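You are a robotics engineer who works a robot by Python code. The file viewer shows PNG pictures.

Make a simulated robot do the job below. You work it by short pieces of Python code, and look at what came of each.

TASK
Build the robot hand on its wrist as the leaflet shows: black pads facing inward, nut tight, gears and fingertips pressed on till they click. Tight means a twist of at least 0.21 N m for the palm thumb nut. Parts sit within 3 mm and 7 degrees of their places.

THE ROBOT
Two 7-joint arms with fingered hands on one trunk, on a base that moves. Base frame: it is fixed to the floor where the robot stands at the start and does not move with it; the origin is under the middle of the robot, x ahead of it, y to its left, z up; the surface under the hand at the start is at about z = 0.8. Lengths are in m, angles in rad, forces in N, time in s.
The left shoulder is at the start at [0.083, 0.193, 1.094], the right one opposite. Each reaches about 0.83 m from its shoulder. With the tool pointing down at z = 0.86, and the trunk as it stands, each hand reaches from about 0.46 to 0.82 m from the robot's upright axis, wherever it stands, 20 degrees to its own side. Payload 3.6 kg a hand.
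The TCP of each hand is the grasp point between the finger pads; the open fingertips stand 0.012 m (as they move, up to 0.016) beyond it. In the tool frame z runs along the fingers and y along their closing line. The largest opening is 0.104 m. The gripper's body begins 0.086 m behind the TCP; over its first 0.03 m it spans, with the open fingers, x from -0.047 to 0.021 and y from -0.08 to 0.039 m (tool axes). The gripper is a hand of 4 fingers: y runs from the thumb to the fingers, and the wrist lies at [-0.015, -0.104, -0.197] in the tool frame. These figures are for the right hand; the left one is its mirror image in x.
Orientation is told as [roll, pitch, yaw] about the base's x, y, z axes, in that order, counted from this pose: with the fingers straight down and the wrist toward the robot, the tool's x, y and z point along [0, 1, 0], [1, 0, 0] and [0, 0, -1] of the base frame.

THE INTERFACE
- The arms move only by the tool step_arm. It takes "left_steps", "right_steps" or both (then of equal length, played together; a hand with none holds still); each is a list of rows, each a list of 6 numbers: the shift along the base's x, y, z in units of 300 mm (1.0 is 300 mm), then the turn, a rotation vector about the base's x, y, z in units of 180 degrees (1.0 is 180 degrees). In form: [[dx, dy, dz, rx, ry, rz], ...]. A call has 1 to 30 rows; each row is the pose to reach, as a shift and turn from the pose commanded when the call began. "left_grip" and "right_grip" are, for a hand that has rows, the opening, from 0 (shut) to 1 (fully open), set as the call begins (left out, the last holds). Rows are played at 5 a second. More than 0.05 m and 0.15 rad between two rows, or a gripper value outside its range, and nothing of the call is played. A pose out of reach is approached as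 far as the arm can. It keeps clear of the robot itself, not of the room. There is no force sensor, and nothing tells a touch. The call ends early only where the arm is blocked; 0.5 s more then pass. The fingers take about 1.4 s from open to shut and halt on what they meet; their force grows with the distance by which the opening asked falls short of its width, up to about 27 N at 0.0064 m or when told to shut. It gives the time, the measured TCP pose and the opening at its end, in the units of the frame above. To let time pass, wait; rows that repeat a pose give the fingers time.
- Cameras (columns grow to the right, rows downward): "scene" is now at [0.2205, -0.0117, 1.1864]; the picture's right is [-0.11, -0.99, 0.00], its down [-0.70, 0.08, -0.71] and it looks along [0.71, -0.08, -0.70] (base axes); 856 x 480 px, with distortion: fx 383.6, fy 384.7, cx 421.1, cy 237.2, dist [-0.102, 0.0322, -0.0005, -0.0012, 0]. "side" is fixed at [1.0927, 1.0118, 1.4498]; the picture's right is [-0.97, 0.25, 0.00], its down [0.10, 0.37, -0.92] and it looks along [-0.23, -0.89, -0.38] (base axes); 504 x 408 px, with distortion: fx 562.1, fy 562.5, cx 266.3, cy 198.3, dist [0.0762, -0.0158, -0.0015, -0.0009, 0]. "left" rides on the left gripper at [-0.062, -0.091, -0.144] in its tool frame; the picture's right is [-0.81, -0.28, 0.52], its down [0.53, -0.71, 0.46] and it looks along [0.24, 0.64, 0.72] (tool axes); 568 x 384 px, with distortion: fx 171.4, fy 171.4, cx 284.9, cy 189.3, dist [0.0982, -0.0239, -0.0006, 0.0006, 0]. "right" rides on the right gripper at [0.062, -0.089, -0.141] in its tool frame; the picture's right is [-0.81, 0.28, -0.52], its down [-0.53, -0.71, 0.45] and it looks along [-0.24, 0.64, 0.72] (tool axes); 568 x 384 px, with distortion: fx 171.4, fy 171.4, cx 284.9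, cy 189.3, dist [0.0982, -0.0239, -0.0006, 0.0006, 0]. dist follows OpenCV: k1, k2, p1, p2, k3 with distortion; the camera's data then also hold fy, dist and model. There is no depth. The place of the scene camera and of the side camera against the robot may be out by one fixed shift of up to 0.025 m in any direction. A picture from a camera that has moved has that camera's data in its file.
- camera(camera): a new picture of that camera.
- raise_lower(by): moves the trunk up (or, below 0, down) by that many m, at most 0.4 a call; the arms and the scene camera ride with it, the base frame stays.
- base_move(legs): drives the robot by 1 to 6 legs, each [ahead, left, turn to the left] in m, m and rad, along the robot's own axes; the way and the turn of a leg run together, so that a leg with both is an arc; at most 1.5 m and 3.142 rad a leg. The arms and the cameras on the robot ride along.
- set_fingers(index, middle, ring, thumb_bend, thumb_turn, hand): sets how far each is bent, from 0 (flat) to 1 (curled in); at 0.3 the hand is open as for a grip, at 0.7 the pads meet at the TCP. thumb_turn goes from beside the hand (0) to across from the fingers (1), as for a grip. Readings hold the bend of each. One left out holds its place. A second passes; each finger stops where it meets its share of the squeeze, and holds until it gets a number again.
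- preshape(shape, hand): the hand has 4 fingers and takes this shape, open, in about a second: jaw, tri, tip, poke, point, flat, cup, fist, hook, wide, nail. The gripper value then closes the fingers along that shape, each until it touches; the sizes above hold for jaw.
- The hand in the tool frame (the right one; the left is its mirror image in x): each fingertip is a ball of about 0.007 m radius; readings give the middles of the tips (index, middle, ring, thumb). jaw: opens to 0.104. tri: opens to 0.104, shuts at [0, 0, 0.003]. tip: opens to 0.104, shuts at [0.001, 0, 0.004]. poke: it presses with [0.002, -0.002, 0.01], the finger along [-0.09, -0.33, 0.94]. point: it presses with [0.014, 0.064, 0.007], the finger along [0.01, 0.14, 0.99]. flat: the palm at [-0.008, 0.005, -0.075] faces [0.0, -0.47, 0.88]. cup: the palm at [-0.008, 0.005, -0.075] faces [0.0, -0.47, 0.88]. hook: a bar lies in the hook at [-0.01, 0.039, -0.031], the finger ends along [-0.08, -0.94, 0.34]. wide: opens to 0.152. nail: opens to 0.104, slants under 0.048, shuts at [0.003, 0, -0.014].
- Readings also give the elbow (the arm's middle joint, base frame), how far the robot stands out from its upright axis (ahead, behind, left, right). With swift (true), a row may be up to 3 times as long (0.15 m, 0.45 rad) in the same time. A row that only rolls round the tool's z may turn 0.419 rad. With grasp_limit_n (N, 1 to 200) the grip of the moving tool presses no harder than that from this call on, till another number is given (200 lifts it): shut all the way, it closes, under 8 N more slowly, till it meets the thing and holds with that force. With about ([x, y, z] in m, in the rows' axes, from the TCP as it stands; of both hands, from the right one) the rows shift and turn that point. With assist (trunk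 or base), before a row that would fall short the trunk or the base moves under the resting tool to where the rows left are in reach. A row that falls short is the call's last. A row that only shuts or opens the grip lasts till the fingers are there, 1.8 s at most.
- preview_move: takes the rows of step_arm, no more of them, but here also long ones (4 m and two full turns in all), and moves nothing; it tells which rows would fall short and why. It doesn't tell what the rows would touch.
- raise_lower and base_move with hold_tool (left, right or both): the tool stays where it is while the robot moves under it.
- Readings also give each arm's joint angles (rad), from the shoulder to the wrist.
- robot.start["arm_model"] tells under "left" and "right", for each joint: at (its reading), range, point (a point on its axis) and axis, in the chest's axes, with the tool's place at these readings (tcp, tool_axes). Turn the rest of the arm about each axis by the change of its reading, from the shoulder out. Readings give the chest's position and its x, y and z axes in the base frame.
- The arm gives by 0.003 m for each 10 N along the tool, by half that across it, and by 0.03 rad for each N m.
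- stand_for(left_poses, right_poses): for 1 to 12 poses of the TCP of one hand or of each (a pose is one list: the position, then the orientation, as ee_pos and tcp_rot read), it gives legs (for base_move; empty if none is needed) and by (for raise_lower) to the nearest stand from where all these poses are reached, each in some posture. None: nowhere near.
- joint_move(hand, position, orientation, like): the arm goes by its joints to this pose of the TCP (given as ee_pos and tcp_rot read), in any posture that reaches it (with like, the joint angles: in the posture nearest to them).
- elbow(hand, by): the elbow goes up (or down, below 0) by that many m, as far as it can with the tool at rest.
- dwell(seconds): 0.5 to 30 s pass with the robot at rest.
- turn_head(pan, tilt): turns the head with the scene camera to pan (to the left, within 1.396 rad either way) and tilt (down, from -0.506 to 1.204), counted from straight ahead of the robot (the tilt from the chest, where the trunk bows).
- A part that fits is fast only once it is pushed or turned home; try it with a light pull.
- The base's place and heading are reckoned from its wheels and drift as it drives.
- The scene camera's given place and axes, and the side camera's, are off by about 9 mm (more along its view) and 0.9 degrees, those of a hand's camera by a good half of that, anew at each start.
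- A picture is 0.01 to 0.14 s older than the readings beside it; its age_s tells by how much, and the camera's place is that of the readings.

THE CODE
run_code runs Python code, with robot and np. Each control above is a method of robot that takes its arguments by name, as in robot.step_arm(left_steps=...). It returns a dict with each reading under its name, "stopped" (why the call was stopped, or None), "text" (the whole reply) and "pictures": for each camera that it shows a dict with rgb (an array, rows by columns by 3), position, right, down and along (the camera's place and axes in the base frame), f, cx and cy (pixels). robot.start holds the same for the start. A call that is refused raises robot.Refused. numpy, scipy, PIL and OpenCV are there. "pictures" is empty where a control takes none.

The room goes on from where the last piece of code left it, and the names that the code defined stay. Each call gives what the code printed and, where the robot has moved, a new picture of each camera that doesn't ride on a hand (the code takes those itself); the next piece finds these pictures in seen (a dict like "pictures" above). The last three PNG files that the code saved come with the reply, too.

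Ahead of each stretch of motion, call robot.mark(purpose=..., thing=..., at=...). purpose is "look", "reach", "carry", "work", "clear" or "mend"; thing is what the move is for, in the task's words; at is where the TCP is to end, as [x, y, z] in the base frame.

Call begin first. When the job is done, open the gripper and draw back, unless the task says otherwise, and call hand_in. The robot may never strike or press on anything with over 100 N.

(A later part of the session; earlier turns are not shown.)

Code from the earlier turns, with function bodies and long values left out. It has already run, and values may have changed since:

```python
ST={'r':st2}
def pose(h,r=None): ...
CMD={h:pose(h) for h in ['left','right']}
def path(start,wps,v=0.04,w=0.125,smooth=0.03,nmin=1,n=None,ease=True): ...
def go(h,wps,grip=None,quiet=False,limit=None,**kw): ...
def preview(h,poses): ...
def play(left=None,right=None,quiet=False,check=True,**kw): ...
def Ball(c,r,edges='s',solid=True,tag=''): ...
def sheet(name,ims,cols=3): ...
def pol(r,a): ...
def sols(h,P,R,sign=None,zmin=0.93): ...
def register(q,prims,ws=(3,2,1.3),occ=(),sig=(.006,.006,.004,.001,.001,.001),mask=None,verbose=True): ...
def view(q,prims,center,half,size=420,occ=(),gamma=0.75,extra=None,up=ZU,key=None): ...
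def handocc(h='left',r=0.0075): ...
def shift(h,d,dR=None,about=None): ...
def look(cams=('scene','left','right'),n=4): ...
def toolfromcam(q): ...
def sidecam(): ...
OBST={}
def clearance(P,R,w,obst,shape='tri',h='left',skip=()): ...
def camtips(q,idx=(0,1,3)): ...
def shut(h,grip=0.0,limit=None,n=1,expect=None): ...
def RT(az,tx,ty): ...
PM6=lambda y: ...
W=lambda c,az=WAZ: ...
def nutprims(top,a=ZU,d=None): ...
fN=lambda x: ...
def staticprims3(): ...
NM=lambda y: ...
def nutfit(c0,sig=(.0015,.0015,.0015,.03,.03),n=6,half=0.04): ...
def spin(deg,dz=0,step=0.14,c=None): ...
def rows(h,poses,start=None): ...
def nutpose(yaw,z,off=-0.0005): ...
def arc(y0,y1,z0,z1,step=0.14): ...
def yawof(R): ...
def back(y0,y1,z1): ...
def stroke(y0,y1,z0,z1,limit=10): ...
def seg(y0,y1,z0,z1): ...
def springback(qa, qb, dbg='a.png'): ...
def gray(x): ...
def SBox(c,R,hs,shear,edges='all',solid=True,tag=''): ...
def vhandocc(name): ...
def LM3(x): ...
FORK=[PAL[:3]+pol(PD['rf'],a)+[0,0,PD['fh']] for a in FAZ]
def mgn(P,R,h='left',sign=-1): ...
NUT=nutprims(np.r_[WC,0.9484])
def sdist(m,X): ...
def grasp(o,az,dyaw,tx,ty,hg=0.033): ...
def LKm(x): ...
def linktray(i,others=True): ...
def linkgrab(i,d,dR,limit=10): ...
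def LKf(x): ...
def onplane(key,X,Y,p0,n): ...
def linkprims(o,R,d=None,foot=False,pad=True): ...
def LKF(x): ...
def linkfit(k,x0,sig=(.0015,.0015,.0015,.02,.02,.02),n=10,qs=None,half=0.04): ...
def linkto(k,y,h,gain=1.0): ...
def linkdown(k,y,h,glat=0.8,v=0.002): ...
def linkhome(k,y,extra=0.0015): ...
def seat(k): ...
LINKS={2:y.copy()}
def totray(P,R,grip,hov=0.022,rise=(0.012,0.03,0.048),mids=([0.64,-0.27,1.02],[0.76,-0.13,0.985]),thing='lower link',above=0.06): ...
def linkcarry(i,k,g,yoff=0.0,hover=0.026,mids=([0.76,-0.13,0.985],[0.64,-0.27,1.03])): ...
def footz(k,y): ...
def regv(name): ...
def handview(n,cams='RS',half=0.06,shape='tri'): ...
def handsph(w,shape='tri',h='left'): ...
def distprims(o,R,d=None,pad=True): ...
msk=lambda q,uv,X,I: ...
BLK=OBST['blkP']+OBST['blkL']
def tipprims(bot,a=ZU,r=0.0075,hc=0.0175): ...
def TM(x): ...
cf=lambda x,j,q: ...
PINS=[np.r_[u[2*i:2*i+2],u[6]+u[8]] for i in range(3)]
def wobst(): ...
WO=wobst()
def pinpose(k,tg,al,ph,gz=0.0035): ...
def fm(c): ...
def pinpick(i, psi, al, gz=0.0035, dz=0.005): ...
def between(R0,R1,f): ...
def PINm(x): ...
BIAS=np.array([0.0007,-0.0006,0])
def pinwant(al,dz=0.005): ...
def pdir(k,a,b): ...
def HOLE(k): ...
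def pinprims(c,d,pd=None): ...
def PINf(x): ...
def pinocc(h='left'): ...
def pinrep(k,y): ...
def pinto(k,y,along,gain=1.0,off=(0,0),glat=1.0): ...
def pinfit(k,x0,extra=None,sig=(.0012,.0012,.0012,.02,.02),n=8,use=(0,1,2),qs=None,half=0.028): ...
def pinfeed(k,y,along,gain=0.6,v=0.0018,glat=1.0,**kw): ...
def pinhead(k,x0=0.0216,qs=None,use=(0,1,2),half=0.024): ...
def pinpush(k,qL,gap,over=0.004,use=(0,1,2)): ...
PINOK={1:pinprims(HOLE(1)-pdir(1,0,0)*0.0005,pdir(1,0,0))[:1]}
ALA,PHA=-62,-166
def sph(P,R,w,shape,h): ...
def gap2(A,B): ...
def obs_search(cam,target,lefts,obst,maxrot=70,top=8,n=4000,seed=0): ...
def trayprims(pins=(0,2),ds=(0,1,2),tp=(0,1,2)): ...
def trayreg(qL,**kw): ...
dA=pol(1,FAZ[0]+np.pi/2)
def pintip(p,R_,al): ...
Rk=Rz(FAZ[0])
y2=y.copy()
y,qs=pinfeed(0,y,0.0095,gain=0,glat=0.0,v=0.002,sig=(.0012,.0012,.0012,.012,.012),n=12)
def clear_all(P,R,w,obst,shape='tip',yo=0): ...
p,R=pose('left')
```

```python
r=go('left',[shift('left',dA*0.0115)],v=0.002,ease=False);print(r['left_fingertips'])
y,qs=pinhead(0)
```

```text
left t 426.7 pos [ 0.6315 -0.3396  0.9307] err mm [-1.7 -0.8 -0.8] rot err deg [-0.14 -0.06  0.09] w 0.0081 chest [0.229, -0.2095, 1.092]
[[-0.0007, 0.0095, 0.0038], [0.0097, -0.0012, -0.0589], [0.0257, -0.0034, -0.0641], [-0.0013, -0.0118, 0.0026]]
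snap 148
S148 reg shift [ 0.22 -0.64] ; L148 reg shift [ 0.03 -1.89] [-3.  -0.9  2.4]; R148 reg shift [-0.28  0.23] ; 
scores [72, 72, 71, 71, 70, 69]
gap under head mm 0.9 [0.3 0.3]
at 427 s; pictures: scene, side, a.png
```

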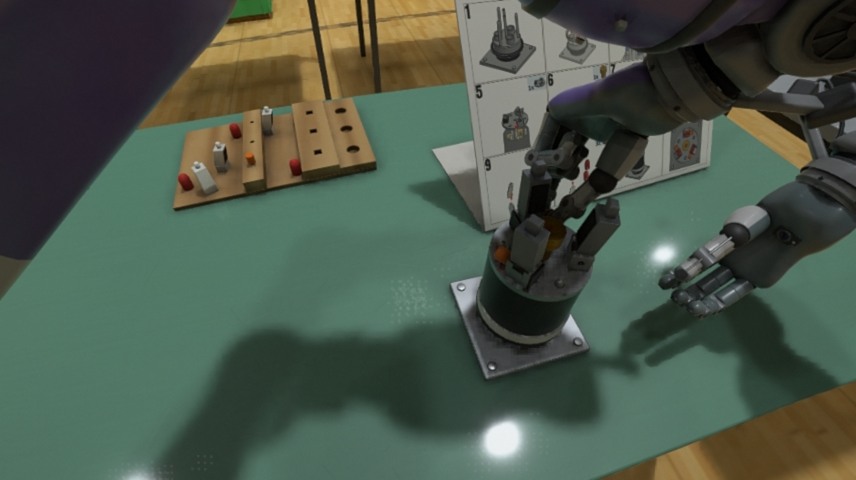

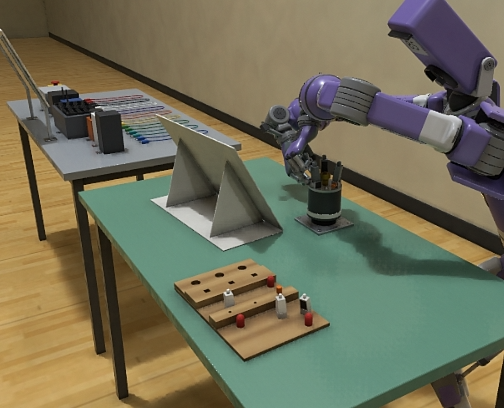

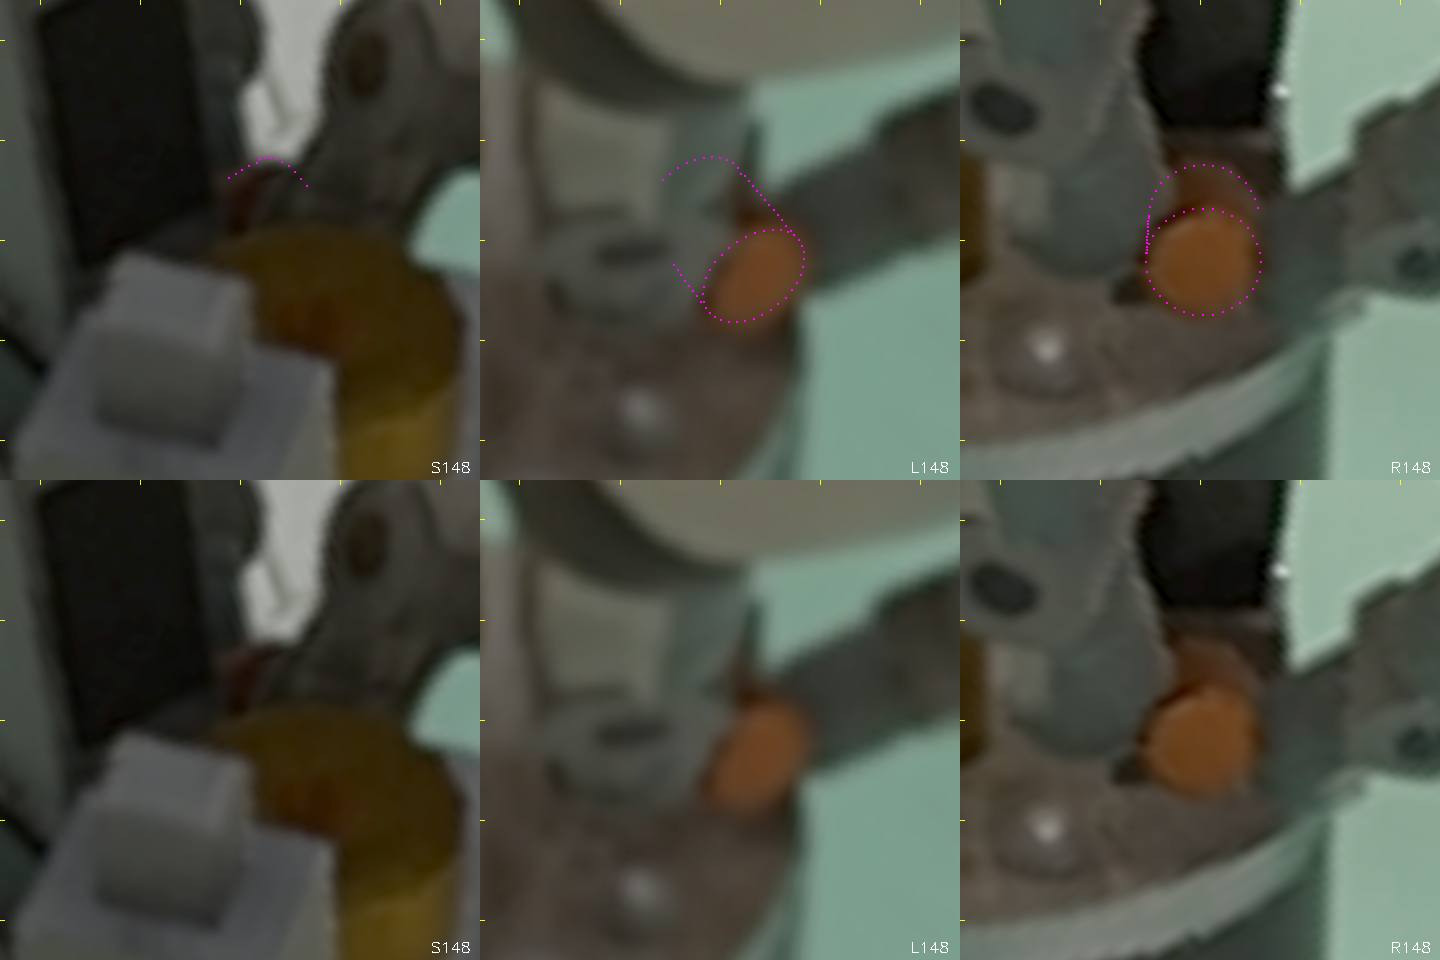

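```python
r=go('left',[shift('left',dA*0.0018)],v=0.001,ease=False);print(r['left_fingertips'])
y,qs=pinhead(0)
robot.mark(purpose='clear',thing='pin',at=list(map(float,CMD['left'][0]-dA*0.03+[0,0,0.01])))
shut('left',0.17)
r=go('left',[shift('left',-dA*0.008+[0,0,0.002]),shift('left',-dA*0.026+[0,0,0.008])],v=0.007,ease=False,smooth=0.003)
y,qs=pinhead(0)
```

```text
left t 427.4 pos [ 0.6322 -0.339   0.9302] err mm [-0.5 -2.  -1.3] rot err deg [-0.1  -0.17  0.09] w 0.008 chest [0.2291, -0.2097, 1.0919]
[[-0.0007, 0.0095, 0.0038], [0.0097, -0.0012, -0.0589], [0.0257, -0.0034, -0.0641], [-0.0013, -0.0118, 0.0026]]
snap 149
S149 reg shift [ 0.26 -0.65] ; L149 reg shift [ 0.92 -0.96] [-1.8  1.   1.5]; R149 reg shift [-0.37  0.35] ; 
scores [73, 73, 73, 73, 72, 68]
gap under head mm 0.3 [-0.5  0.3]
left t 428.9 pos [ 0.6311 -0.3377  0.9307] err mm [-1.6 -0.7 -0.8] rot err deg [-0.02 -0.27  0.19] w 0.0169 chest [0.229, -0.2098, 1.092]
[[0.0005, 0.0159, 0.0038], [0.0099, -0.0036, -0.0508], [0.025, -0.0059, -0.0587], [-0.0008, -0.017, 0.0033]]
left t 430.1 pos [ 0.6382 -0.3624  0.9397] err mm [-1.9 -0.5  0.2] rot err deg [ 0.09 -0.05  0.15] w 0.0169 chest [0.2289, -0.2097, 1.092]
snap 150
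S150 reg shift [ 0.33 -0.67] ; L150 reg shift [ 1.26 -0.99] [-1.4 -0.4  2.5]; R150 reg shift [-0.23  0.18] ; 
scores [65, 65, 65, 65, 64, 63]
gap under head mm 1.0 [ 0.2 -0.4]
at 430 s; pictures: scene, side, a.png
```

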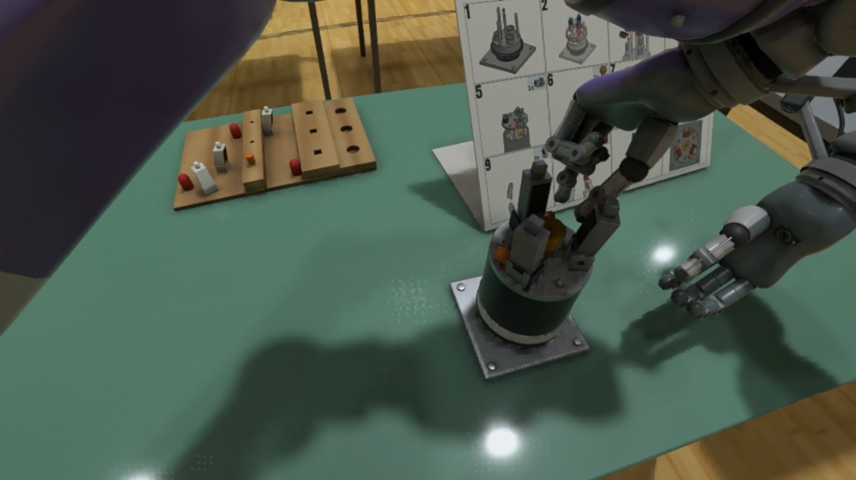

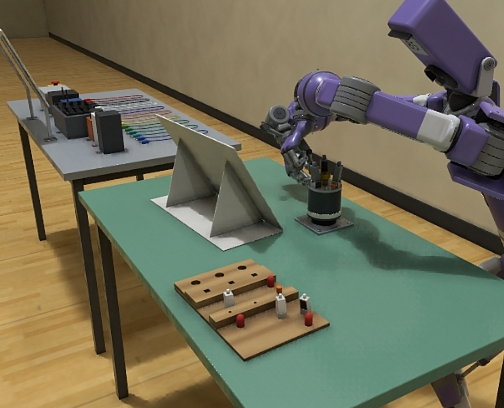

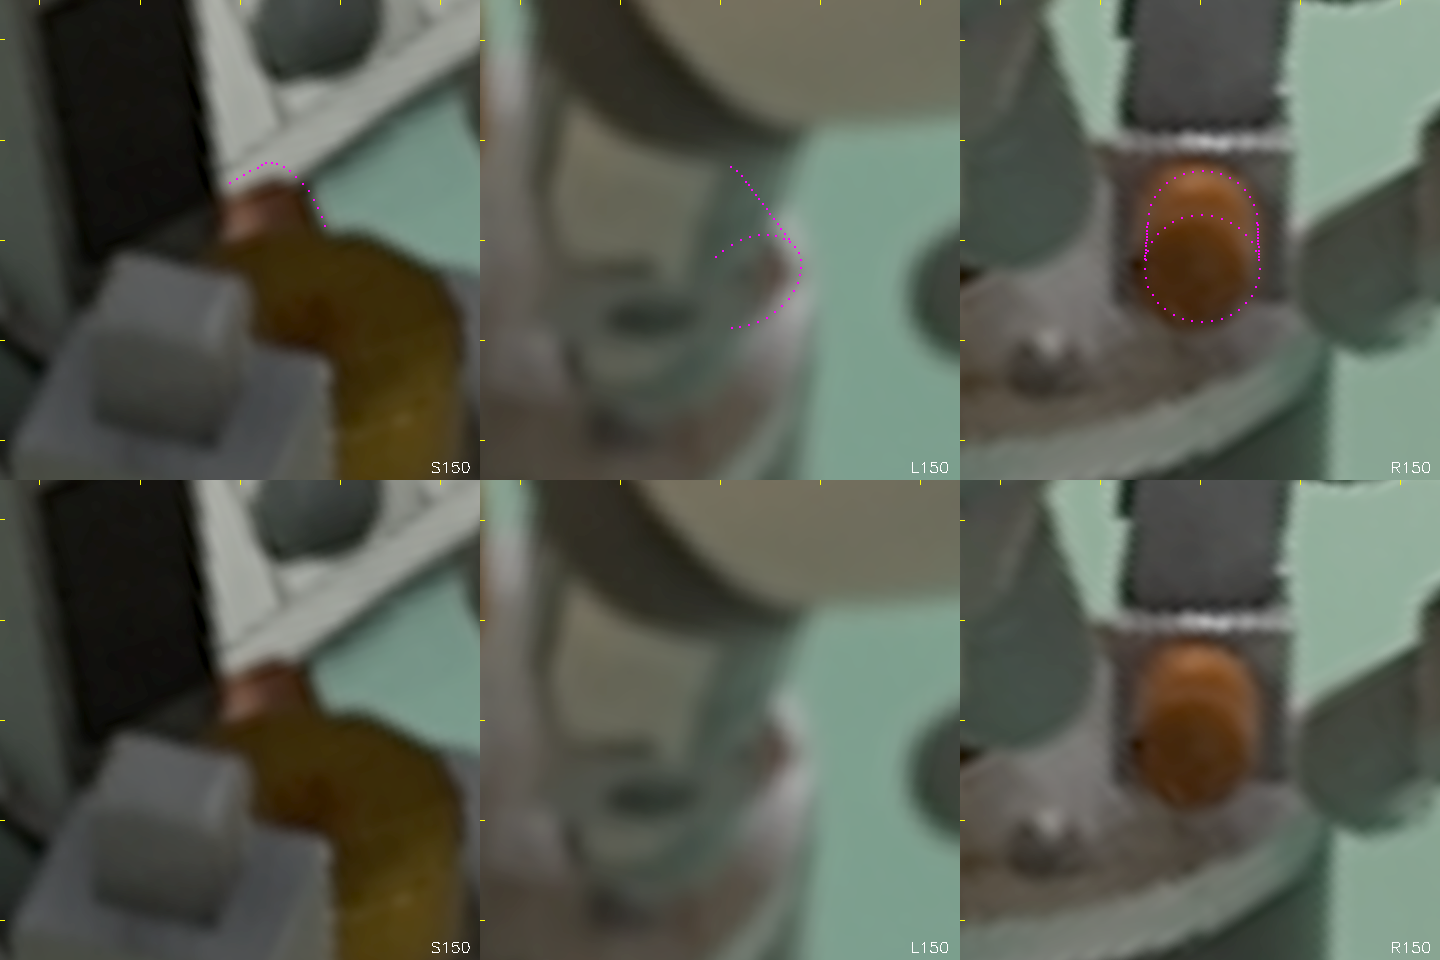

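```python
PINOK[0]=pinprims(HOLE(0)-pdir(0,0,0)*0.0003,pdir(0,0,0))[:1];WO['pinA']=PINOK[0]
W1=staticprims3()+NUT+sum([linkprims(v[:3],RT(*v[3:])) for v in LINKS.values()],[])+PINOK[1]+PINOK[0]
for al in (-56,-62):
  for psi in (-20,-15,-10,-5,0,10):
    P,R=pinpick(0,psi,al);Q,mg,E=sols('left',P,R,-1,zmin=0.88);print(al,psi,fm(clearance(P,R,0.024,OBST,'tip',skip=['pin1'])),fm(clearance(P,R,0.024,OBST,'tip',skip=['pin1','blkP'])),np.c_[Q,mg,E][mg.argmax()].round(2) if len(Q) else None,len(Q))
  for ph in (-166,-160):
    for tg in (-0.06,-0.019):
        Q,mg,E=sols('left',*pinpose(2,tg,al,ph),-1);print('   C',ph,tg,np.c_[Q,mg,E][mg.argmax()].round(2) if len(Q) else None)
```

```text
-56 -20  3.7d220  3.7d220 [ 0.4   0.88  0.09  2.15 -0.1  -1.36  2.36  0.36  0.41  0.19  0.88] 5
-56 -15  3.9blP0  5.2d220 [ 0.48  0.9  -0.01  2.14 -0.14 -1.48  2.44  0.37  0.43  0.18  0.89] 5
-56 -10  4.1blP0  7.1d220 [ 0.57  0.91 -0.11  2.13 -0.17 -1.6   2.51  0.39  0.44  0.17  0.89] 4
-56 -5  4.5blP0  8.9d220 [ 0.67  0.91 -0.21  2.1  -0.18 -1.71  2.57  0.3   0.46  0.17  0.89] 5
-56 0  5.0blP0 10.7d220 [ 0.76  0.9  -0.31  2.06 -0.2  -1.81  2.62  0.2   0.47  0.16  0.89] 4
-56 10  5.9blP3 14.8d220 [ 2.14  1.12 -2.04  1.97  0.52 -1.88 -2.81  0.13  0.57  0.14  1.07] 3
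   C -166 -0.06 [ 2.07  0.45 -1.33  2.44  1.03 -1.62  0.25  0.07  0.63 -0.05  1.06]
   C -166 -0.019 [ 2.01  0.5  -1.27  2.33  1.01 -1.57  0.07  0.18  0.63 -0.04  1.05]
   C -160 -0.06 [ 2.1   0.38 -1.34  2.38  1.09 -1.7   0.22  0.13  0.63 -0.08  1.07]
   C -160 -0.019 [ 2.04  0.43 -1.29  2.28  1.06 -1.66  0.05  0.24  0.63 -0.06  1.05]
-62 -20  2.5d112  2.5d112 [ 0.34  0.87  0.09  2.15 -0.21 -1.27  2.48  0.36  0.4   0.19  0.88] 5
-62 -15  4.3blP0  5.8d220 [ 0.42  0.89 -0.01  2.14 -0.25 -1.4   2.55  0.37  0.41  0.18  0.88] 5
-62 -10  4.5blP0  7.9d220 [ 0.51  0.9  -0.12  2.13 -0.27 -1.53  2.61  0.39  0.43  0.18  0.88] 5
-62 -5  4.8blP0  9.5d220 [ 0.61  0.9  -0.22  2.1  -0.29 -1.65  2.67  0.34  0.45  0.17  0.88] 5
-62 0  5.3blP0 11.3d220 [ 0.71  0.9  -0.32  2.06 -0.3  -1.76  2.71  0.25  0.46  0.16  0.88] 5
-62 10  5.8blP3 15.4d220 [ 2.08  1.1  -2.04  1.97  0.42 -1.91 -2.73  0.1   0.58  0.14  1.06] 5
   C -166 -0.06 [ 2.07  0.47 -1.29  2.38  1.13 -1.59  0.23  0.13  0.63 -0.05  1.06]
   C -166 -0.019 [ 2.01  0.5  -1.23  2.27  1.12 -1.56  0.07  0.24  0.63 -0.04  1.05]
   C -160 -0.06 [ 2.1   0.4  -1.31  2.32  1.18 -1.67  0.21  0.19  0.63 -0.07  1.07]
   C -160 -0.019 [ 2.04  0.43 -1.26  2.21  1.15 -1.65  0.05  0.3   0.63 -0.06  1.05]
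at 430 s; pictures: none, as the robot has not moved
```

```python
np.set_printoptions(linewidth=200)
for al,psi in ((-62,-12),(-56,-12),(-50,-15),(-50,0),(-50,20),(-50,35)):
    P,R=pinpick(0,psi,al);Q,mg,E=sols('left',P,R,-1,zmin=0.8);print(al,psi,fm(clearance(P,R,0.024,OBST,'tip',skip=['pin1','blkP'])));print(np.c_[Q,mg,E].round(2))
for al in (-45,-50,-55):
    print(al,[(psi,mgn(*pinpick(0,psi,al)),fm(clearance(*pinpick(0,psi,al),0.024,OBST,'tip',skip=['pin1','blkP']))) for psi in range(-160,-100,8)])
    print('  C',[(ph,mgn(*pinpose(2,-0.055,al,ph)),mgn(*pinpose(2,-0.02,al,ph))) for ph in (-166,-160,-155)])
```

```text
-62 -12  7.0d220
[[ 0.48  0.9  -0.08  2.13 -0.26 -1.48  2.59  0.38  0.42  0.18  0.88]
 [ 0.5   1.01 -0.17  2.13 -0.21 -1.51  2.71  0.29  0.44  0.2   0.91]
 [ 0.56  1.13 -0.3   2.13 -0.16 -1.53  2.84  0.16  0.45  0.21  0.94]
 [ 0.68  1.24 -0.48  2.13 -0.11 -1.55  2.96  0.04  0.47  0.21  0.97]
 [ 2.06  1.37 -2.06  2.13  0.07 -1.55 -2.94  0.06  0.52  0.2   1.06]
 [ 0.49  0.54  0.14  2.13 -0.39 -1.35  2.23  0.38  0.39  0.11  0.81]
 [ 0.48  0.66  0.07  2.13 -0.35 -1.4   2.35  0.38  0.4   0.14  0.83]
 [ 0.47  0.78  0.    2.13 -0.31 -1.44  2.47  0.38  0.41  0.16  0.86]]
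-56 -12  6.3d220
[[ 0.53  0.91 -0.07  2.13 -0.16 -1.55  2.48  0.38  0.44  0.18  0.89]
 [ 0.56  1.02 -0.17  2.13 -0.1  -1.57  2.61  0.38  0.45  0.19  0.91]
 [ 0.62  1.14 -0.29  2.13 -0.04 -1.58  2.73  0.27  0.46  0.2   0.94]
 [ 0.74  1.25 -0.48  2.13  0.02 -1.58  2.86  0.14  0.48  0.21  0.97]
 [ 1.    1.34 -0.81  2.13  0.08 -1.57  2.98  0.02  0.49  0.21  1.01]
 [ 0.57  0.44  0.21  2.13 -0.36 -1.42  1.99  0.38  0.4   0.08  0.8 ]
 [ 0.55  0.55  0.14  2.13 -0.31 -1.46  2.11  0.38  0.41  0.11  0.82]
 [ 0.54  0.67  0.08  2.13 -0.26 -1.5   2.23  0.38  0.41  0.13  0.84]
 [ 0.53  0.79  0.01  2.13 -0.21 -1.53  2.36  0.38  0.42  0.16  0.86]]
-50 -15  4.8d220
[[ 0.56  0.91 -0.02  2.13 -0.04 -1.57  2.34  0.38  0.44  0.18  0.89]
 [ 0.57  1.03 -0.11  2.13  0.02 -1.57  2.46  0.38  0.45  0.19  0.92]
 [ 0.61  1.15 -0.22  2.13  0.08 -1.57  2.59  0.38  0.46  0.21  0.95]
 [ 0.71  1.26 -0.39  2.13  0.14 -1.55  2.71  0.29  0.47  0.21  0.98]
 [ 0.94  1.36 -0.69  2.13  0.2  -1.53  2.84  0.16  0.49  0.22  1.01]
 [ 1.51  1.43 -1.33  2.13  0.25 -1.5   2.96  0.04  0.5   0.21  1.04]
 [ 0.62  0.44  0.24  2.13 -0.26 -1.49  1.84  0.38  0.41  0.07  0.8 ]
 [ 0.59  0.56  0.18  2.13 -0.21 -1.52  1.96  0.38  0.42  0.1   0.82]
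 [ 0.57  0.68  0.12  2.13 -0.16 -1.55  2.09  0.38  0.42  0.13  0.84]
 [ 0.56  0.79  0.05  2.13 -0.1  -1.56  2.21  0.38  0.43  0.16  0.86]]
-50 0 10.0d220
[[ 0.82  0.91 -0.3   2.05 -0.1  -1.87  2.53  0.14  0.48  0.15  0.89]
 [ 0.89  1.02 -0.44  2.05  0.01 -1.87  2.66  0.13  0.5   0.17  0.92]
 [ 1.01  1.11 -0.63  2.05  0.11 -1.87  2.79  0.14  0.51  0.18  0.95]
 [ 1.21  1.2  -0.89  2.05  0.21 -1.85  2.92  0.08  0.52  0.18  0.98]
 [ 0.95 -0.2   0.53  2.05 -0.85 -1.26  1.48  0.2   0.42 -0.14  0.8 ]
 [ 0.75  0.45  0.06  2.05 -0.48 -1.73  2.05  0.28  0.44  0.06  0.81]
 [ 0.75  0.57 -0.01  2.05 -0.39 -1.78  2.16  0.23  0.45  0.09  0.83]
 [ 0.75  0.68 -0.1   2.05 -0.3  -1.82  2.28  0.19  0.46  0.11  0.85]
 [ 0.78  0.8  -0.19  2.05 -0.2  -1.85  2.41  0.16  0.47  0.13  0.87]]
-50 20 17.6d220
[[ 2.15  1.03 -1.97  1.83  0.75 -1.94 -2.81  0.06  0.59  0.12  1.07]
 [ 1.12 -0.3   0.56  1.83 -1.3  -1.32  1.82  0.1   0.45 -0.18  0.83]
 [ 1.06 -0.21  0.45  1.83 -1.23 -1.43  1.86  0.19  0.45 -0.15  0.82]
 [ 1.02 -0.11  0.36  1.83 -1.15 -1.54  1.9   0.29  0.45 -0.12  0.81]
 [ 0.99 -0.01  0.26  1.83 -1.07 -1.64  1.95  0.37  0.46 -0.09  0.8 ]
 [ 0.97  0.1   0.17  1.83 -0.99 -1.74  2.01  0.27  0.46 -0.06  0.8 ]
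 [ 0.95  0.2   0.09  1.83 -0.89 -1.83  2.08  0.18  0.47 -0.03  0.81]
 [ 0.95  0.31 -0.    1.83 -0.79 -1.91  2.16  0.09  0.48 -0.01  0.81]
 [ 0.95  0.42 -0.09  1.83 -0.67 -1.99  2.25  0.02  0.49  0.02  0.82]]
-50 35 20.3d220
[[ 2.23  0.87 -2.09  1.61  1.02 -1.98 -2.64  0.03  0.61  0.08  1.08]
 [ 1.24 -0.28  0.58  1.61 -1.52 -1.48  2.1   0.12  0.48 -0.19  0.85]
 [ 1.2  -0.2   0.46  1.61 -1.43 -1.59  2.11  0.2   0.48 -0.16  0.84]
 [ 1.16 -0.11  0.36  1.61 -1.34 -1.69  2.13  0.29  0.49 -0.14  0.83]
 [ 1.13 -0.02  0.25  1.61 -1.24 -1.79  2.16  0.22  0.49 -0.11  0.83]
 [ 1.11  0.08  0.15  1.61 -1.13 -1.89  2.2   0.12  0.5  -0.08  0.83]
 [ 1.1   0.17  0.05  1.61 -1.02 -1.98  2.25  0.03  0.5  -0.06  0.83]]
-45 [(-160, -1, '-1.1d223'), (-152, -1, '-1.1d223'), (-144, -1, ' 1.4d223'), (-136, -1, ' 5.7d223'), (-128, 0.52, ' 8.2d222'), (-120, 0.65, ' 3.8d222'), (-112, 0.8, '-2.0d222'), (-104, 0.88, '-4.8d222')]
  C [(-166, -1, 0.07), (-160, 0.04, 0.12), (-155, 0.09, 0.17)]
-50 [(-160, -1, '-2.9d223'), (-152, -1, '-4.1d223'), (-144, -1, '-1.7d223'), (-136, -1, ' 2.4d223'), (-128, 0.4, ' 6.9d222'), (-120, 0.59, ' 1.0d222'), (-112, 0.71, '-3.2d222'), (-104, 0.86, '-5.7d222')]
  C [(-166, 0.03, 0.12), (-160, 0.09, 0.17), (-155, 0.14, 0.22)]
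-55 [(-160, -1, '-4.1d223'), (-152, -1, '-6.9d223'), (-144, -1, '-4.8d223'), (-136, -1, '-0.8d223'), (-128, -1, ' 5.2d223'), (-120, 0.52, ' 0.4d222'), (-112, 0.67, '-6.7d222'), (-104, 0.81, '-9.4d222')]
  C [(-166, 0.07, 0.17), (-160, 0.13, 0.22), (-155, 0.19, 0.27)]
at 430 s; pictures: none, as the robot has not moved
```

```python
O2={k:v for k,v in OBST.items() if k not in('pin1',)}
for al in (-48,-52,-56):
    for psi in (-123,-126,-129,-132):
        P,R=pinpick(0,psi,al);Q,mg,E=sols('left',P,R,-1,zmin=0.8)
        print(al,psi,clear_all(P,R,0.02,O2),[fm(clearance(P+[0,0,z],R,0.02,O2,'tip',skip=['blkP'])) for z in (0,0.005,0.01,0.02)],np.c_[Q,mg,E][mg.argmax()].round(2) if len(Q) else None)
```

```text
-48 -123 {'blkP:0': 4.1, 'blkP:3': 3.3, 'd2:2': 3.9} [' 3.9d222', ' 7.2d222', ' 9.0d222', '15.6d222'] [ 1.41  1.16 -0.72  0.75  2.3  -1.42 -0.53  0.57  0.54  0.17  1.  ]
-48 -126 {'blkP:0': 4.3, 'blkP:3': 3.3, 'd2:2': 5.9} [' 5.9d222', ' 8.9d222', '11.2d222', '17.2d222'] [ 1.52  1.11 -0.82  0.64  2.3  -1.5  -0.59  0.51  0.55  0.15  1.  ]
-48 -129 {'blkP:0': 4.5, 'blkP:3': 3.3} [' 7.7d223', '10.6d222', '13.6d222', '19.1d222'] [ 1.69  1.07 -1.1   0.48  2.43 -1.56 -0.7   0.44  0.57  0.14  1.01]
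-48 -132 {'blkP:0': 4.7, 'blkP:3': 3.4, 'd2:3': 5.7} [' 5.7d223', ' 9.0d223', '12.4d223', '19.5d223'] None
-52 -123 {'blkP:0': 4.4, 'blkP:3': 3.4, 'd2:2': 2.9} [' 2.9d222', ' 4.9d222', ' 8.0d222', '13.0d222'] [ 1.47  1.11 -0.79  0.62  2.35 -1.49 -0.56  0.52  0.55  0.16  1.  ]
-52 -126 {'blkP:0': 4.6, 'blkP:3': 3.4, 'd2:2': 5.2} [' 5.2d222', ' 7.0d222', '10.0d222', '14.9d222'] [ 1.6   1.05 -0.9   0.45  2.34 -1.59 -0.64  0.42  0.57  0.13  1.  ]
-52 -129 {'blkP:0': 4.8, 'blkP:3': 3.4, 'd2:3': 5.4} [' 5.4d223', ' 8.4d223', '11.6d223', '17.0d222'] None
-52 -132 {'blkP:0': 5.0, 'blkP:3': 3.5, 'd2:3': 3.3} [' 3.3d223', ' 6.6d223', '10.0d223', '17.6d223'] None
-56 -123 {'blkP:0': 4.7, 'blkP:2': 6.4, 'blkP:3': 3.5, 'd2:1': 5.3, 'd2:2': 3.1} [' 3.1d222', ' 3.5d222', ' 5.9d222', '10.9d222'] [ 1.56  1.05 -0.86  0.44  2.39 -1.59 -0.6   0.41  0.57  0.14  1.  ]
-56 -126 {'blkP:0': 4.9, 'blkP:2': 6.4, 'blkP:3': 3.5, 'd2:2': 5.5, 'd2:3': 5.6} [' 5.5d222', ' 5.9d222', ' 7.9d222', '13.0d222'] None
-56 -129 {'blkP:0': 5.1, 'blkP:2': 6.4, 'blkP:3': 3.5, 'd2:3': 3.4} [' 3.4d223', ' 6.0d223', ' 9.4d223', '15.2d222'] None
-56 -132 {'blkP:0': 5.3, 'blkP:2': 6.4, 'blkP:3': 3.6, 'd2:3': 1.0} [' 1.0d223', ' 4.1d223', ' 7.6d223', '15.5d223'] None
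at 430 s; pictures: none, as the robot has not moved
```

```python
ALC,PHC=-52,-161
P,R=pinpick(0,-126,ALC);p0,R0=CMD['left']
wps=[(p0+[0.012,-0.008,0.03],R0),(np.array([0.672,-0.37,1.01]),R0),(np.array([0.71,-0.24,1.035]),between(R0,R,0.25)),(np.array([0.78,-0.07,0.99]),between(R0,R,0.7)),(P+[0,0,0.075],R),(P+[0,0,0.028],R)]
ps=path(CMD['left'],wps,smooth=0.035,w=0.12,v=0.035);print(len(ps),preview('left',ps)['text']);print(preview('left',ps+[(P,R)])['text'][:100])
ALLO={**WO,**OBST}
print([fm(clearance(p,R_,0.02,ALLO,'tip')) for p,R_ in ps])
SR=sph(*CMD['right'],0.01,'jaw','right');print([round(gap2(SR,sph(p,R_,0.02,'tip','left')),3) for p,R_ in ps[:6]])
for ph in (-166,-161,-156):
    print(ph,[(tg,mgn(*pinpose(2,tg,ALC,ph)),clear_all(*pinpose(2,tg,ALC,ph),0.008,WO)) for tg in (-0.056,-0.03,-0.019)])
    print(preview('left',path(CMD['left'],[(np.array([0.6,-0.33,1.05]),between(R0,pinpose(2,0,ALC,ph)[1],0.5)),pinpose(2,-0.056,ALC,ph)]))['text'][:200])
```

```text
19 every row is in reach
left fingertips at the last pose, as now bent (base frame): [[0.834, 0.025, 0.864], [0.845, 0.073, 0.889], [0.852, 0.088, 0.881], [0.808, 0.045, 0.865]]
every row is in reach
left fingertips at the last pose, as now bent (base frame): [[0.834, 0.025, 0.
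['23.8li23', '38.4li03', '43.0li03', '36.8li03', '48.1li03', '66.7li03', '78.6lef0', '77.1lef0', '84.6lef4', '100.0lef4', '122.5lef0', '147.0lef0', '147.4blL0', '128.2ti10', '107.5ti10', '87.3pi13', '60.0pi13', '33.8pi13', '18.9pi13']
[0.071, 0.081, 0.1, 0.137, 0.176, 0.218]
-166 [(-0.056, 0.04, {}), (-0.03, 0.11, {'palm:0': 1.9, 'palm:3': 4.5, 'shell:0': 3.6, 'rods:3': 1.4}), (-0.019, 0.14, {'palm:0': -1.9, 'palm:3': 4.5, 'forks:0': 1.1, 'forks:3': 1.2, 'shell:0': 0.8, 'rods:3': 6.8, 'link2:3': 4.8})]
every row is in reach
left fingertips at the last pose, as now bent (base frame): [[0.528, -0.363, 0.921], [0.506, -0.349, 0.97], [0.514, -0.352, 0.987], [0.535, -0.332, 0.93]]
-161 [(-0.056, 0.09, {}), (-0.03, 0.16, {'palm:0': 1.1, 'palm:3': 5.8, 'shell:0': 2.4, 'rods:3': 2.6}), (-0.019, 0.18, {'palm:0': -2.7, 'palm:3': 5.8, 'forks:0': 0.6, 'forks:3': 1.2, 'shell:0': -0.2, 'link2:3': 4.3})]
every row is in reach
left fingertips at the last pose, as now bent (base frame): [[0.528, -0.363, 0.92], [0.505, -0.353, 0.969], [0.512, -0.357, 0.986], [0.535, -0.333, 0.932]]
-156 [(-0.056, 0.14, {}), (-0.03, 0.2, {'palm:0': 0.3, 'shell:0': 1.3, 'rods:3': 3.9}), (-0.019, 0.23, {'palm:0': -3.7, 'forks:0': 0.2, 'forks:3': 1.1, 'shell:0': -1.0, 'link2:3': 4.0})]
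every row is in reach
left fingertips at the last pose, as now bent (base frame): [[0.528, -0.362, 0.919], [0.504, -0.356, 0.968], [0.511, -0.362, 0.985], [0.535, -0.333, 0.933]]
at 430 s; pictures: scene, side
```

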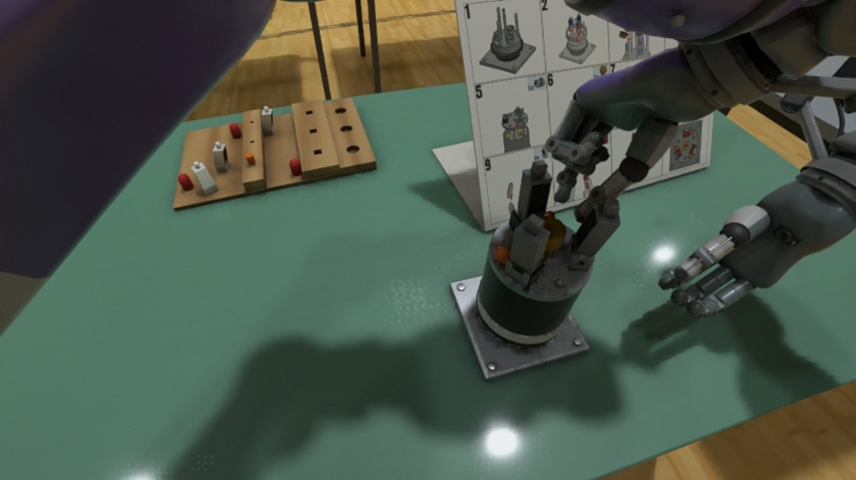

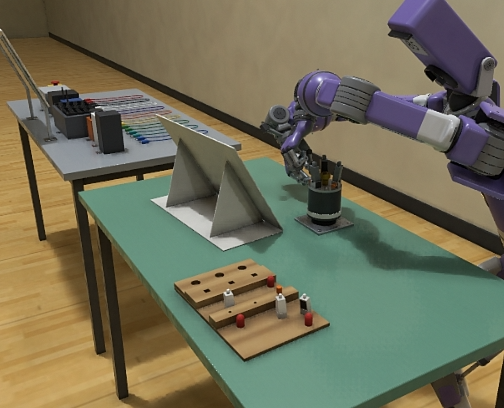

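```python
robot.mark(purpose='reach',thing='pin',at=list(map(float,P)))
r=play(left=ps,left_grip=0.21);print(r['left_elbow'],r['left_joint angles'],r['left_fingertips'])
qS,qL=look(('scene','left'),n=6);qD=sidecam()
q=trayreg(qL,pins=(0,));Pc,Rc=toolfromcam(q);t=Rc.T@(PINS[0]-Pc);dd=Rc@(t+BIAS-pinwant(ALC));print('world move',dd,'by reading',P-pose('left')[0])
pr=trayprims(pins=(0,))
sheet('a.png',[view(q_,pr+(camtips(q,(0,3)) if q_ is q else []),PINS[0]+[0,0.02,0.01],0.06,size=520,gamma=0.6,occ=BLK) for q_ in (qS,q,qD)],3)
```

```text
left t 434.5 pos [0.8242 0.0367 0.8678] err mm [-0.3 -0.5  0.8] rot err deg [-0.34 -0.04 -0.04] w 0.0201 chest [0.2288, -0.2096, 1.0923]
[0.5672, 0.1527, 1.0342] [1.827, 1.15, -1.445, 0.576, 2.71, -1.508, -0.646] [[0.0001, 0.0174, 0.0044], [0.0084, -0.0045, -0.0471], [0.0246, -0.0074, -0.055], [0.0, -0.0194, 0.0024]]
snap 151
tray reg 276 [-0.9 -0.1 -0.5] tool shift [-0.9 -0.3 -0.3]
world move [ 0.     -0.0003 -0.028 ] by reading [ 0.0003  0.0005 -0.0288]
at 434 s; pictures: scene, side, a.png
```

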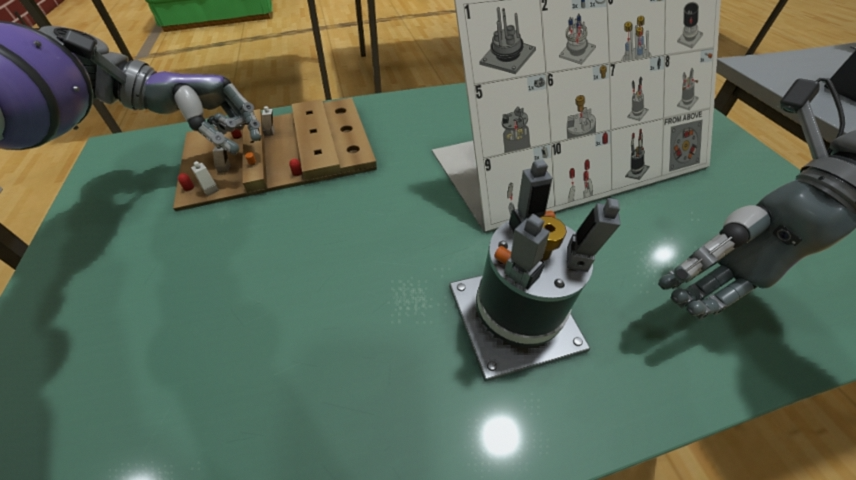

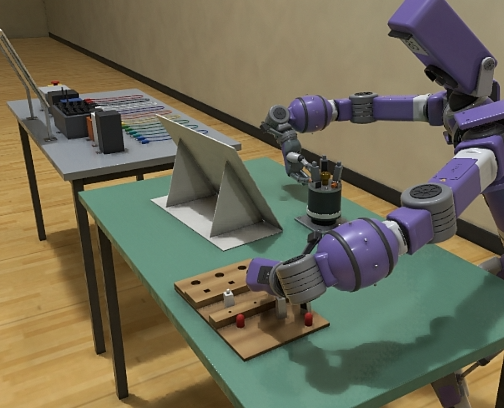

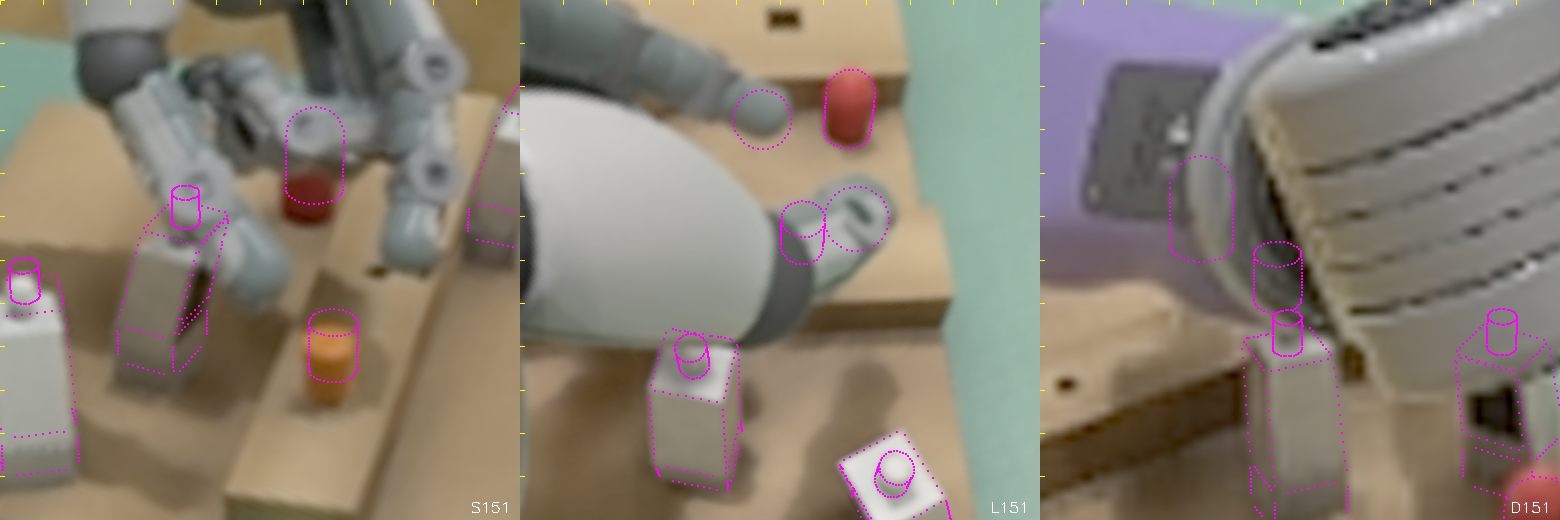

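```python
def idle(f):
    out=[]
    for i,xb in ((1,0.008),(2,0.028)):
        t=np.array(f[i]);dip=t+[0.001,0.003,0.0115];pip=np.array([xb-0.001,0.022,-0.041])
        for a,b in ((t,dip),(dip,pip)):
            for s in np.linspace(0,1,6): out.append((*(a*(1-s)+b*s),0.0078,i))
    return np.array(out)
a=idle(ST['r']['left_fingertips']);Pg=Pc+dd;X=Pg+a[:,:3]@Rc.T
for k in ('d2','d1','blkP','tip2'):
    d_=np.min([sdist(m,X) for m in OBST[k]],0)-a[:,3];print(k,[round(d_[a[:,4]==i].min()*1000,1) for i in (1,2)])
print(clear_all(Pg,Rc,0.022,O2))
qS2=register(qS,pr,ws=(5,3,2,1.3),occ=BLK+handocc(),sig=(.008,.008,.002,.001,.001,.001))
aa=np.vstack([handsph(0.022,'tip')[::2],a[::2]]);aa=aa[aa[:,4]<4]
sheet('a.png',[view(qS2,pr+[Ball(Pc+Rc@s[:3],s[3],solid=False) for s in a[::2]],PINS[0]+[0,0.03,0.03],0.05,size=600,gamma=0.6,occ=BLK),view(qS2,None,PINS[0]+[0,0.03,0.03],0.05,size=600,gamma=0.6)],2)
```

```text
d2 [2.7, 0.2]
d1 [44.8, 46.5]
blkP [21.1, 9.6]
tip2 [64.7, 48.0]
{'blkP:0': 4.4, 'blkP:3': 2.8, 'd2:2': 5.2}
fit: [('S151', 787, 0.23)]
at 434 s; pictures: a.png
```

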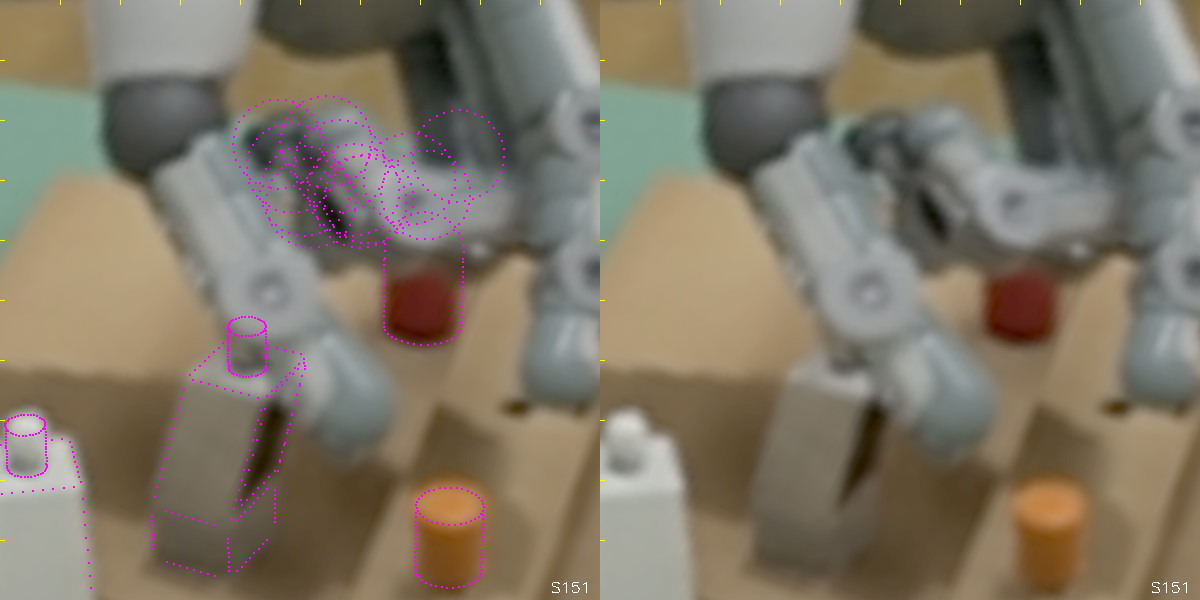

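```python
fnow=ST['r']['left_fingertips'];fcur=[0,[0.009,-0.002,-0.0585],[0.025,-0.004,-0.065]]
def dclear(P,R,f):
    a=idle(f);X=P+a[:,:3]@R.T;d_=np.min([sdist(m,X) for m in OBST['d2']],0)-a[:,3];o=[round(d_[a[:,4]==i].min()*1000,1) for i in (1,2)]
    a=handsph(0.021,'tip');X=P+a[:,:3]@R.T;d_=np.min([sdist(m,X) for m in OBST['d2']],0)-a[:,3]
    return o+[round(d_[a[:,4]==i].min()*1000,1) for i in (3,4)]
for al in (-52,-49):
  for psi in (-126,-128,-130,-132):
    P_,R_=pinpick(0,psi,al);print(al,psi,dclear(P_,R_,fnow),dclear(P_,R_,fcur),preview('left',path(CMD['left'],[(P_,R_)]))['text'][:70].replace('\n',' '))
```

```text
-52 -126 [3.4, 0.1, 7.8, 37.2] [7.4, 8.6, 7.8, 37.2] every row is in reach left fingertips at the last pose, as now bent (b
-52 -128 [4.0, 1.5, 6.3, 38.3] [8.2, 10.2, 6.3, 38.3] every row is in reach left fingertips at the last pose, as now bent (b
-52 -130 [4.7, 2.9, 4.8, 39.4] [9.2, 11.6, 4.8, 39.4] left hand would fall short: row 1 (row 1: the arm is stretched; short 
-52 -132 [5.5, 4.4, 3.4, 40.5] [10.2, 13.1, 3.4, 40.5] left hand would fall short: row 1 (row 1: the arm is stretched; short 
-49 -126 [5.0, -0.2, 9.4, 38.4] [9.2, 9.3, 9.4, 38.4] every row is in reach left fingertips at the last pose, as now bent (b
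-49 -128 [5.6, 1.2, 7.9, 39.4] [9.9, 10.7, 7.9, 39.4] every row is in reach left fingertips at the last pose, as now bent (b
-49 -130 [6.2, 2.6, 6.5, 40.4] [10.7, 12.0, 6.5, 40.4] every row is in reach left fingertips at the last pose, as now bent (b
-49 -132 [6.9, 4.0, 5.2, 41.5] [11.6, 13.4, 5.2, 41.5] left hand would fall short: row 1 (row 1: the arm is stretched; short
at 434 s; pictures: scene, side
```

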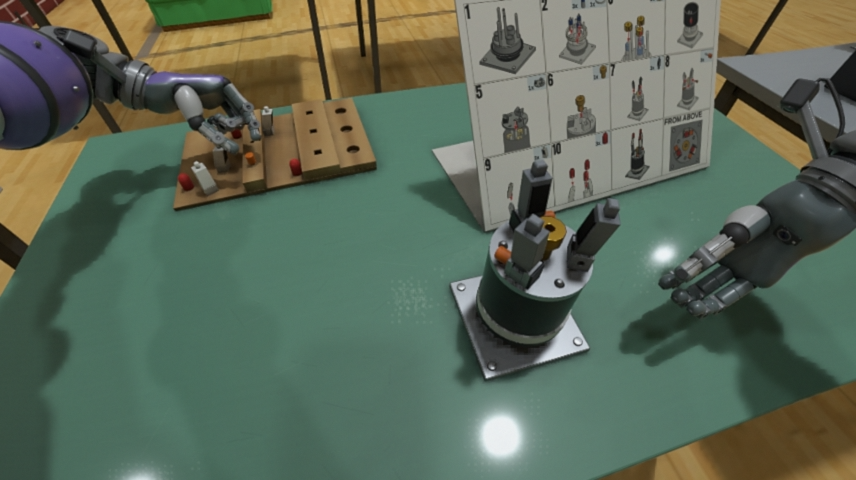

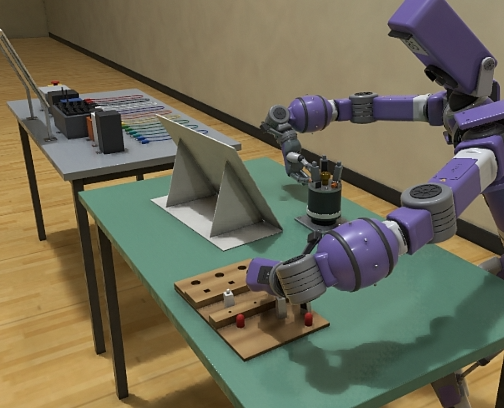

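```python
ALC=-50.5
P,R=pinpick(0,-129,ALC,dz=0.0047);P=P-pol(0.0008,np.radians(-129))
print(preview('left',path(CMD['left'],[(P,R)]))['text'][:70])
go('left',[(P+[0,0,0.018],R),(P+[0,0,0.006],R)],v=0.008,w=0.04)
def traylook():
    qS,qL=look(('scene','left'),n=6)
    q=trayreg(qL,pins=(0,));Pc,Rc=toolfromcam(q);t=Rc.T@(PINS[0]-Pc);dd=Rc@(t+BIAS-pinwant(ALC,0.0047));print('world move',dd,'by reading',P-pose('left')[0],'clear',dclear(Pc+dd,Rc,ST['r']['left_fingertips']))
    qS=register(qS,pr,ws=(5,3,2,1.3),occ=BLK+handocc(),sig=(.008,.008,.002,.001,.001,.001),verbose=False)
    sheet('a.png',[view(q_,None,PINS[0]+[0.005,0.025,0.005],0.045,size=520,gamma=0.6) for q_ in (qS,q)]+[view(q_,PINm(PINS[0])+camtips(q,(0,3)),PINS[0]-[0,0,0.005],0.03,size=520,gamma=0.6) for q_ in (qS,q)],2);return dd
dd=traylook()
```

```text
every row is in reach
left fingertips at the last pose, as now bent (b
left t 435.5 pos [0.8244 0.0366 0.8451] err mm [-0.7 -1.1 -0.3] rot err deg [-0.31  0.03  0.15] w 0.0201 chest [0.229, -0.2096, 1.0924]
snap 152
tray reg 278 [1.5 0.4 0.2] tool shift [1.2 0.2 0.2]
world move [ 0.0004 -0.0003 -0.005 ] by reading [ 0.0007  0.0011 -0.0057] clear [4.5, 2.1, 6.1, 39.2]
at 436 s; pictures: scene, side, a.png
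```

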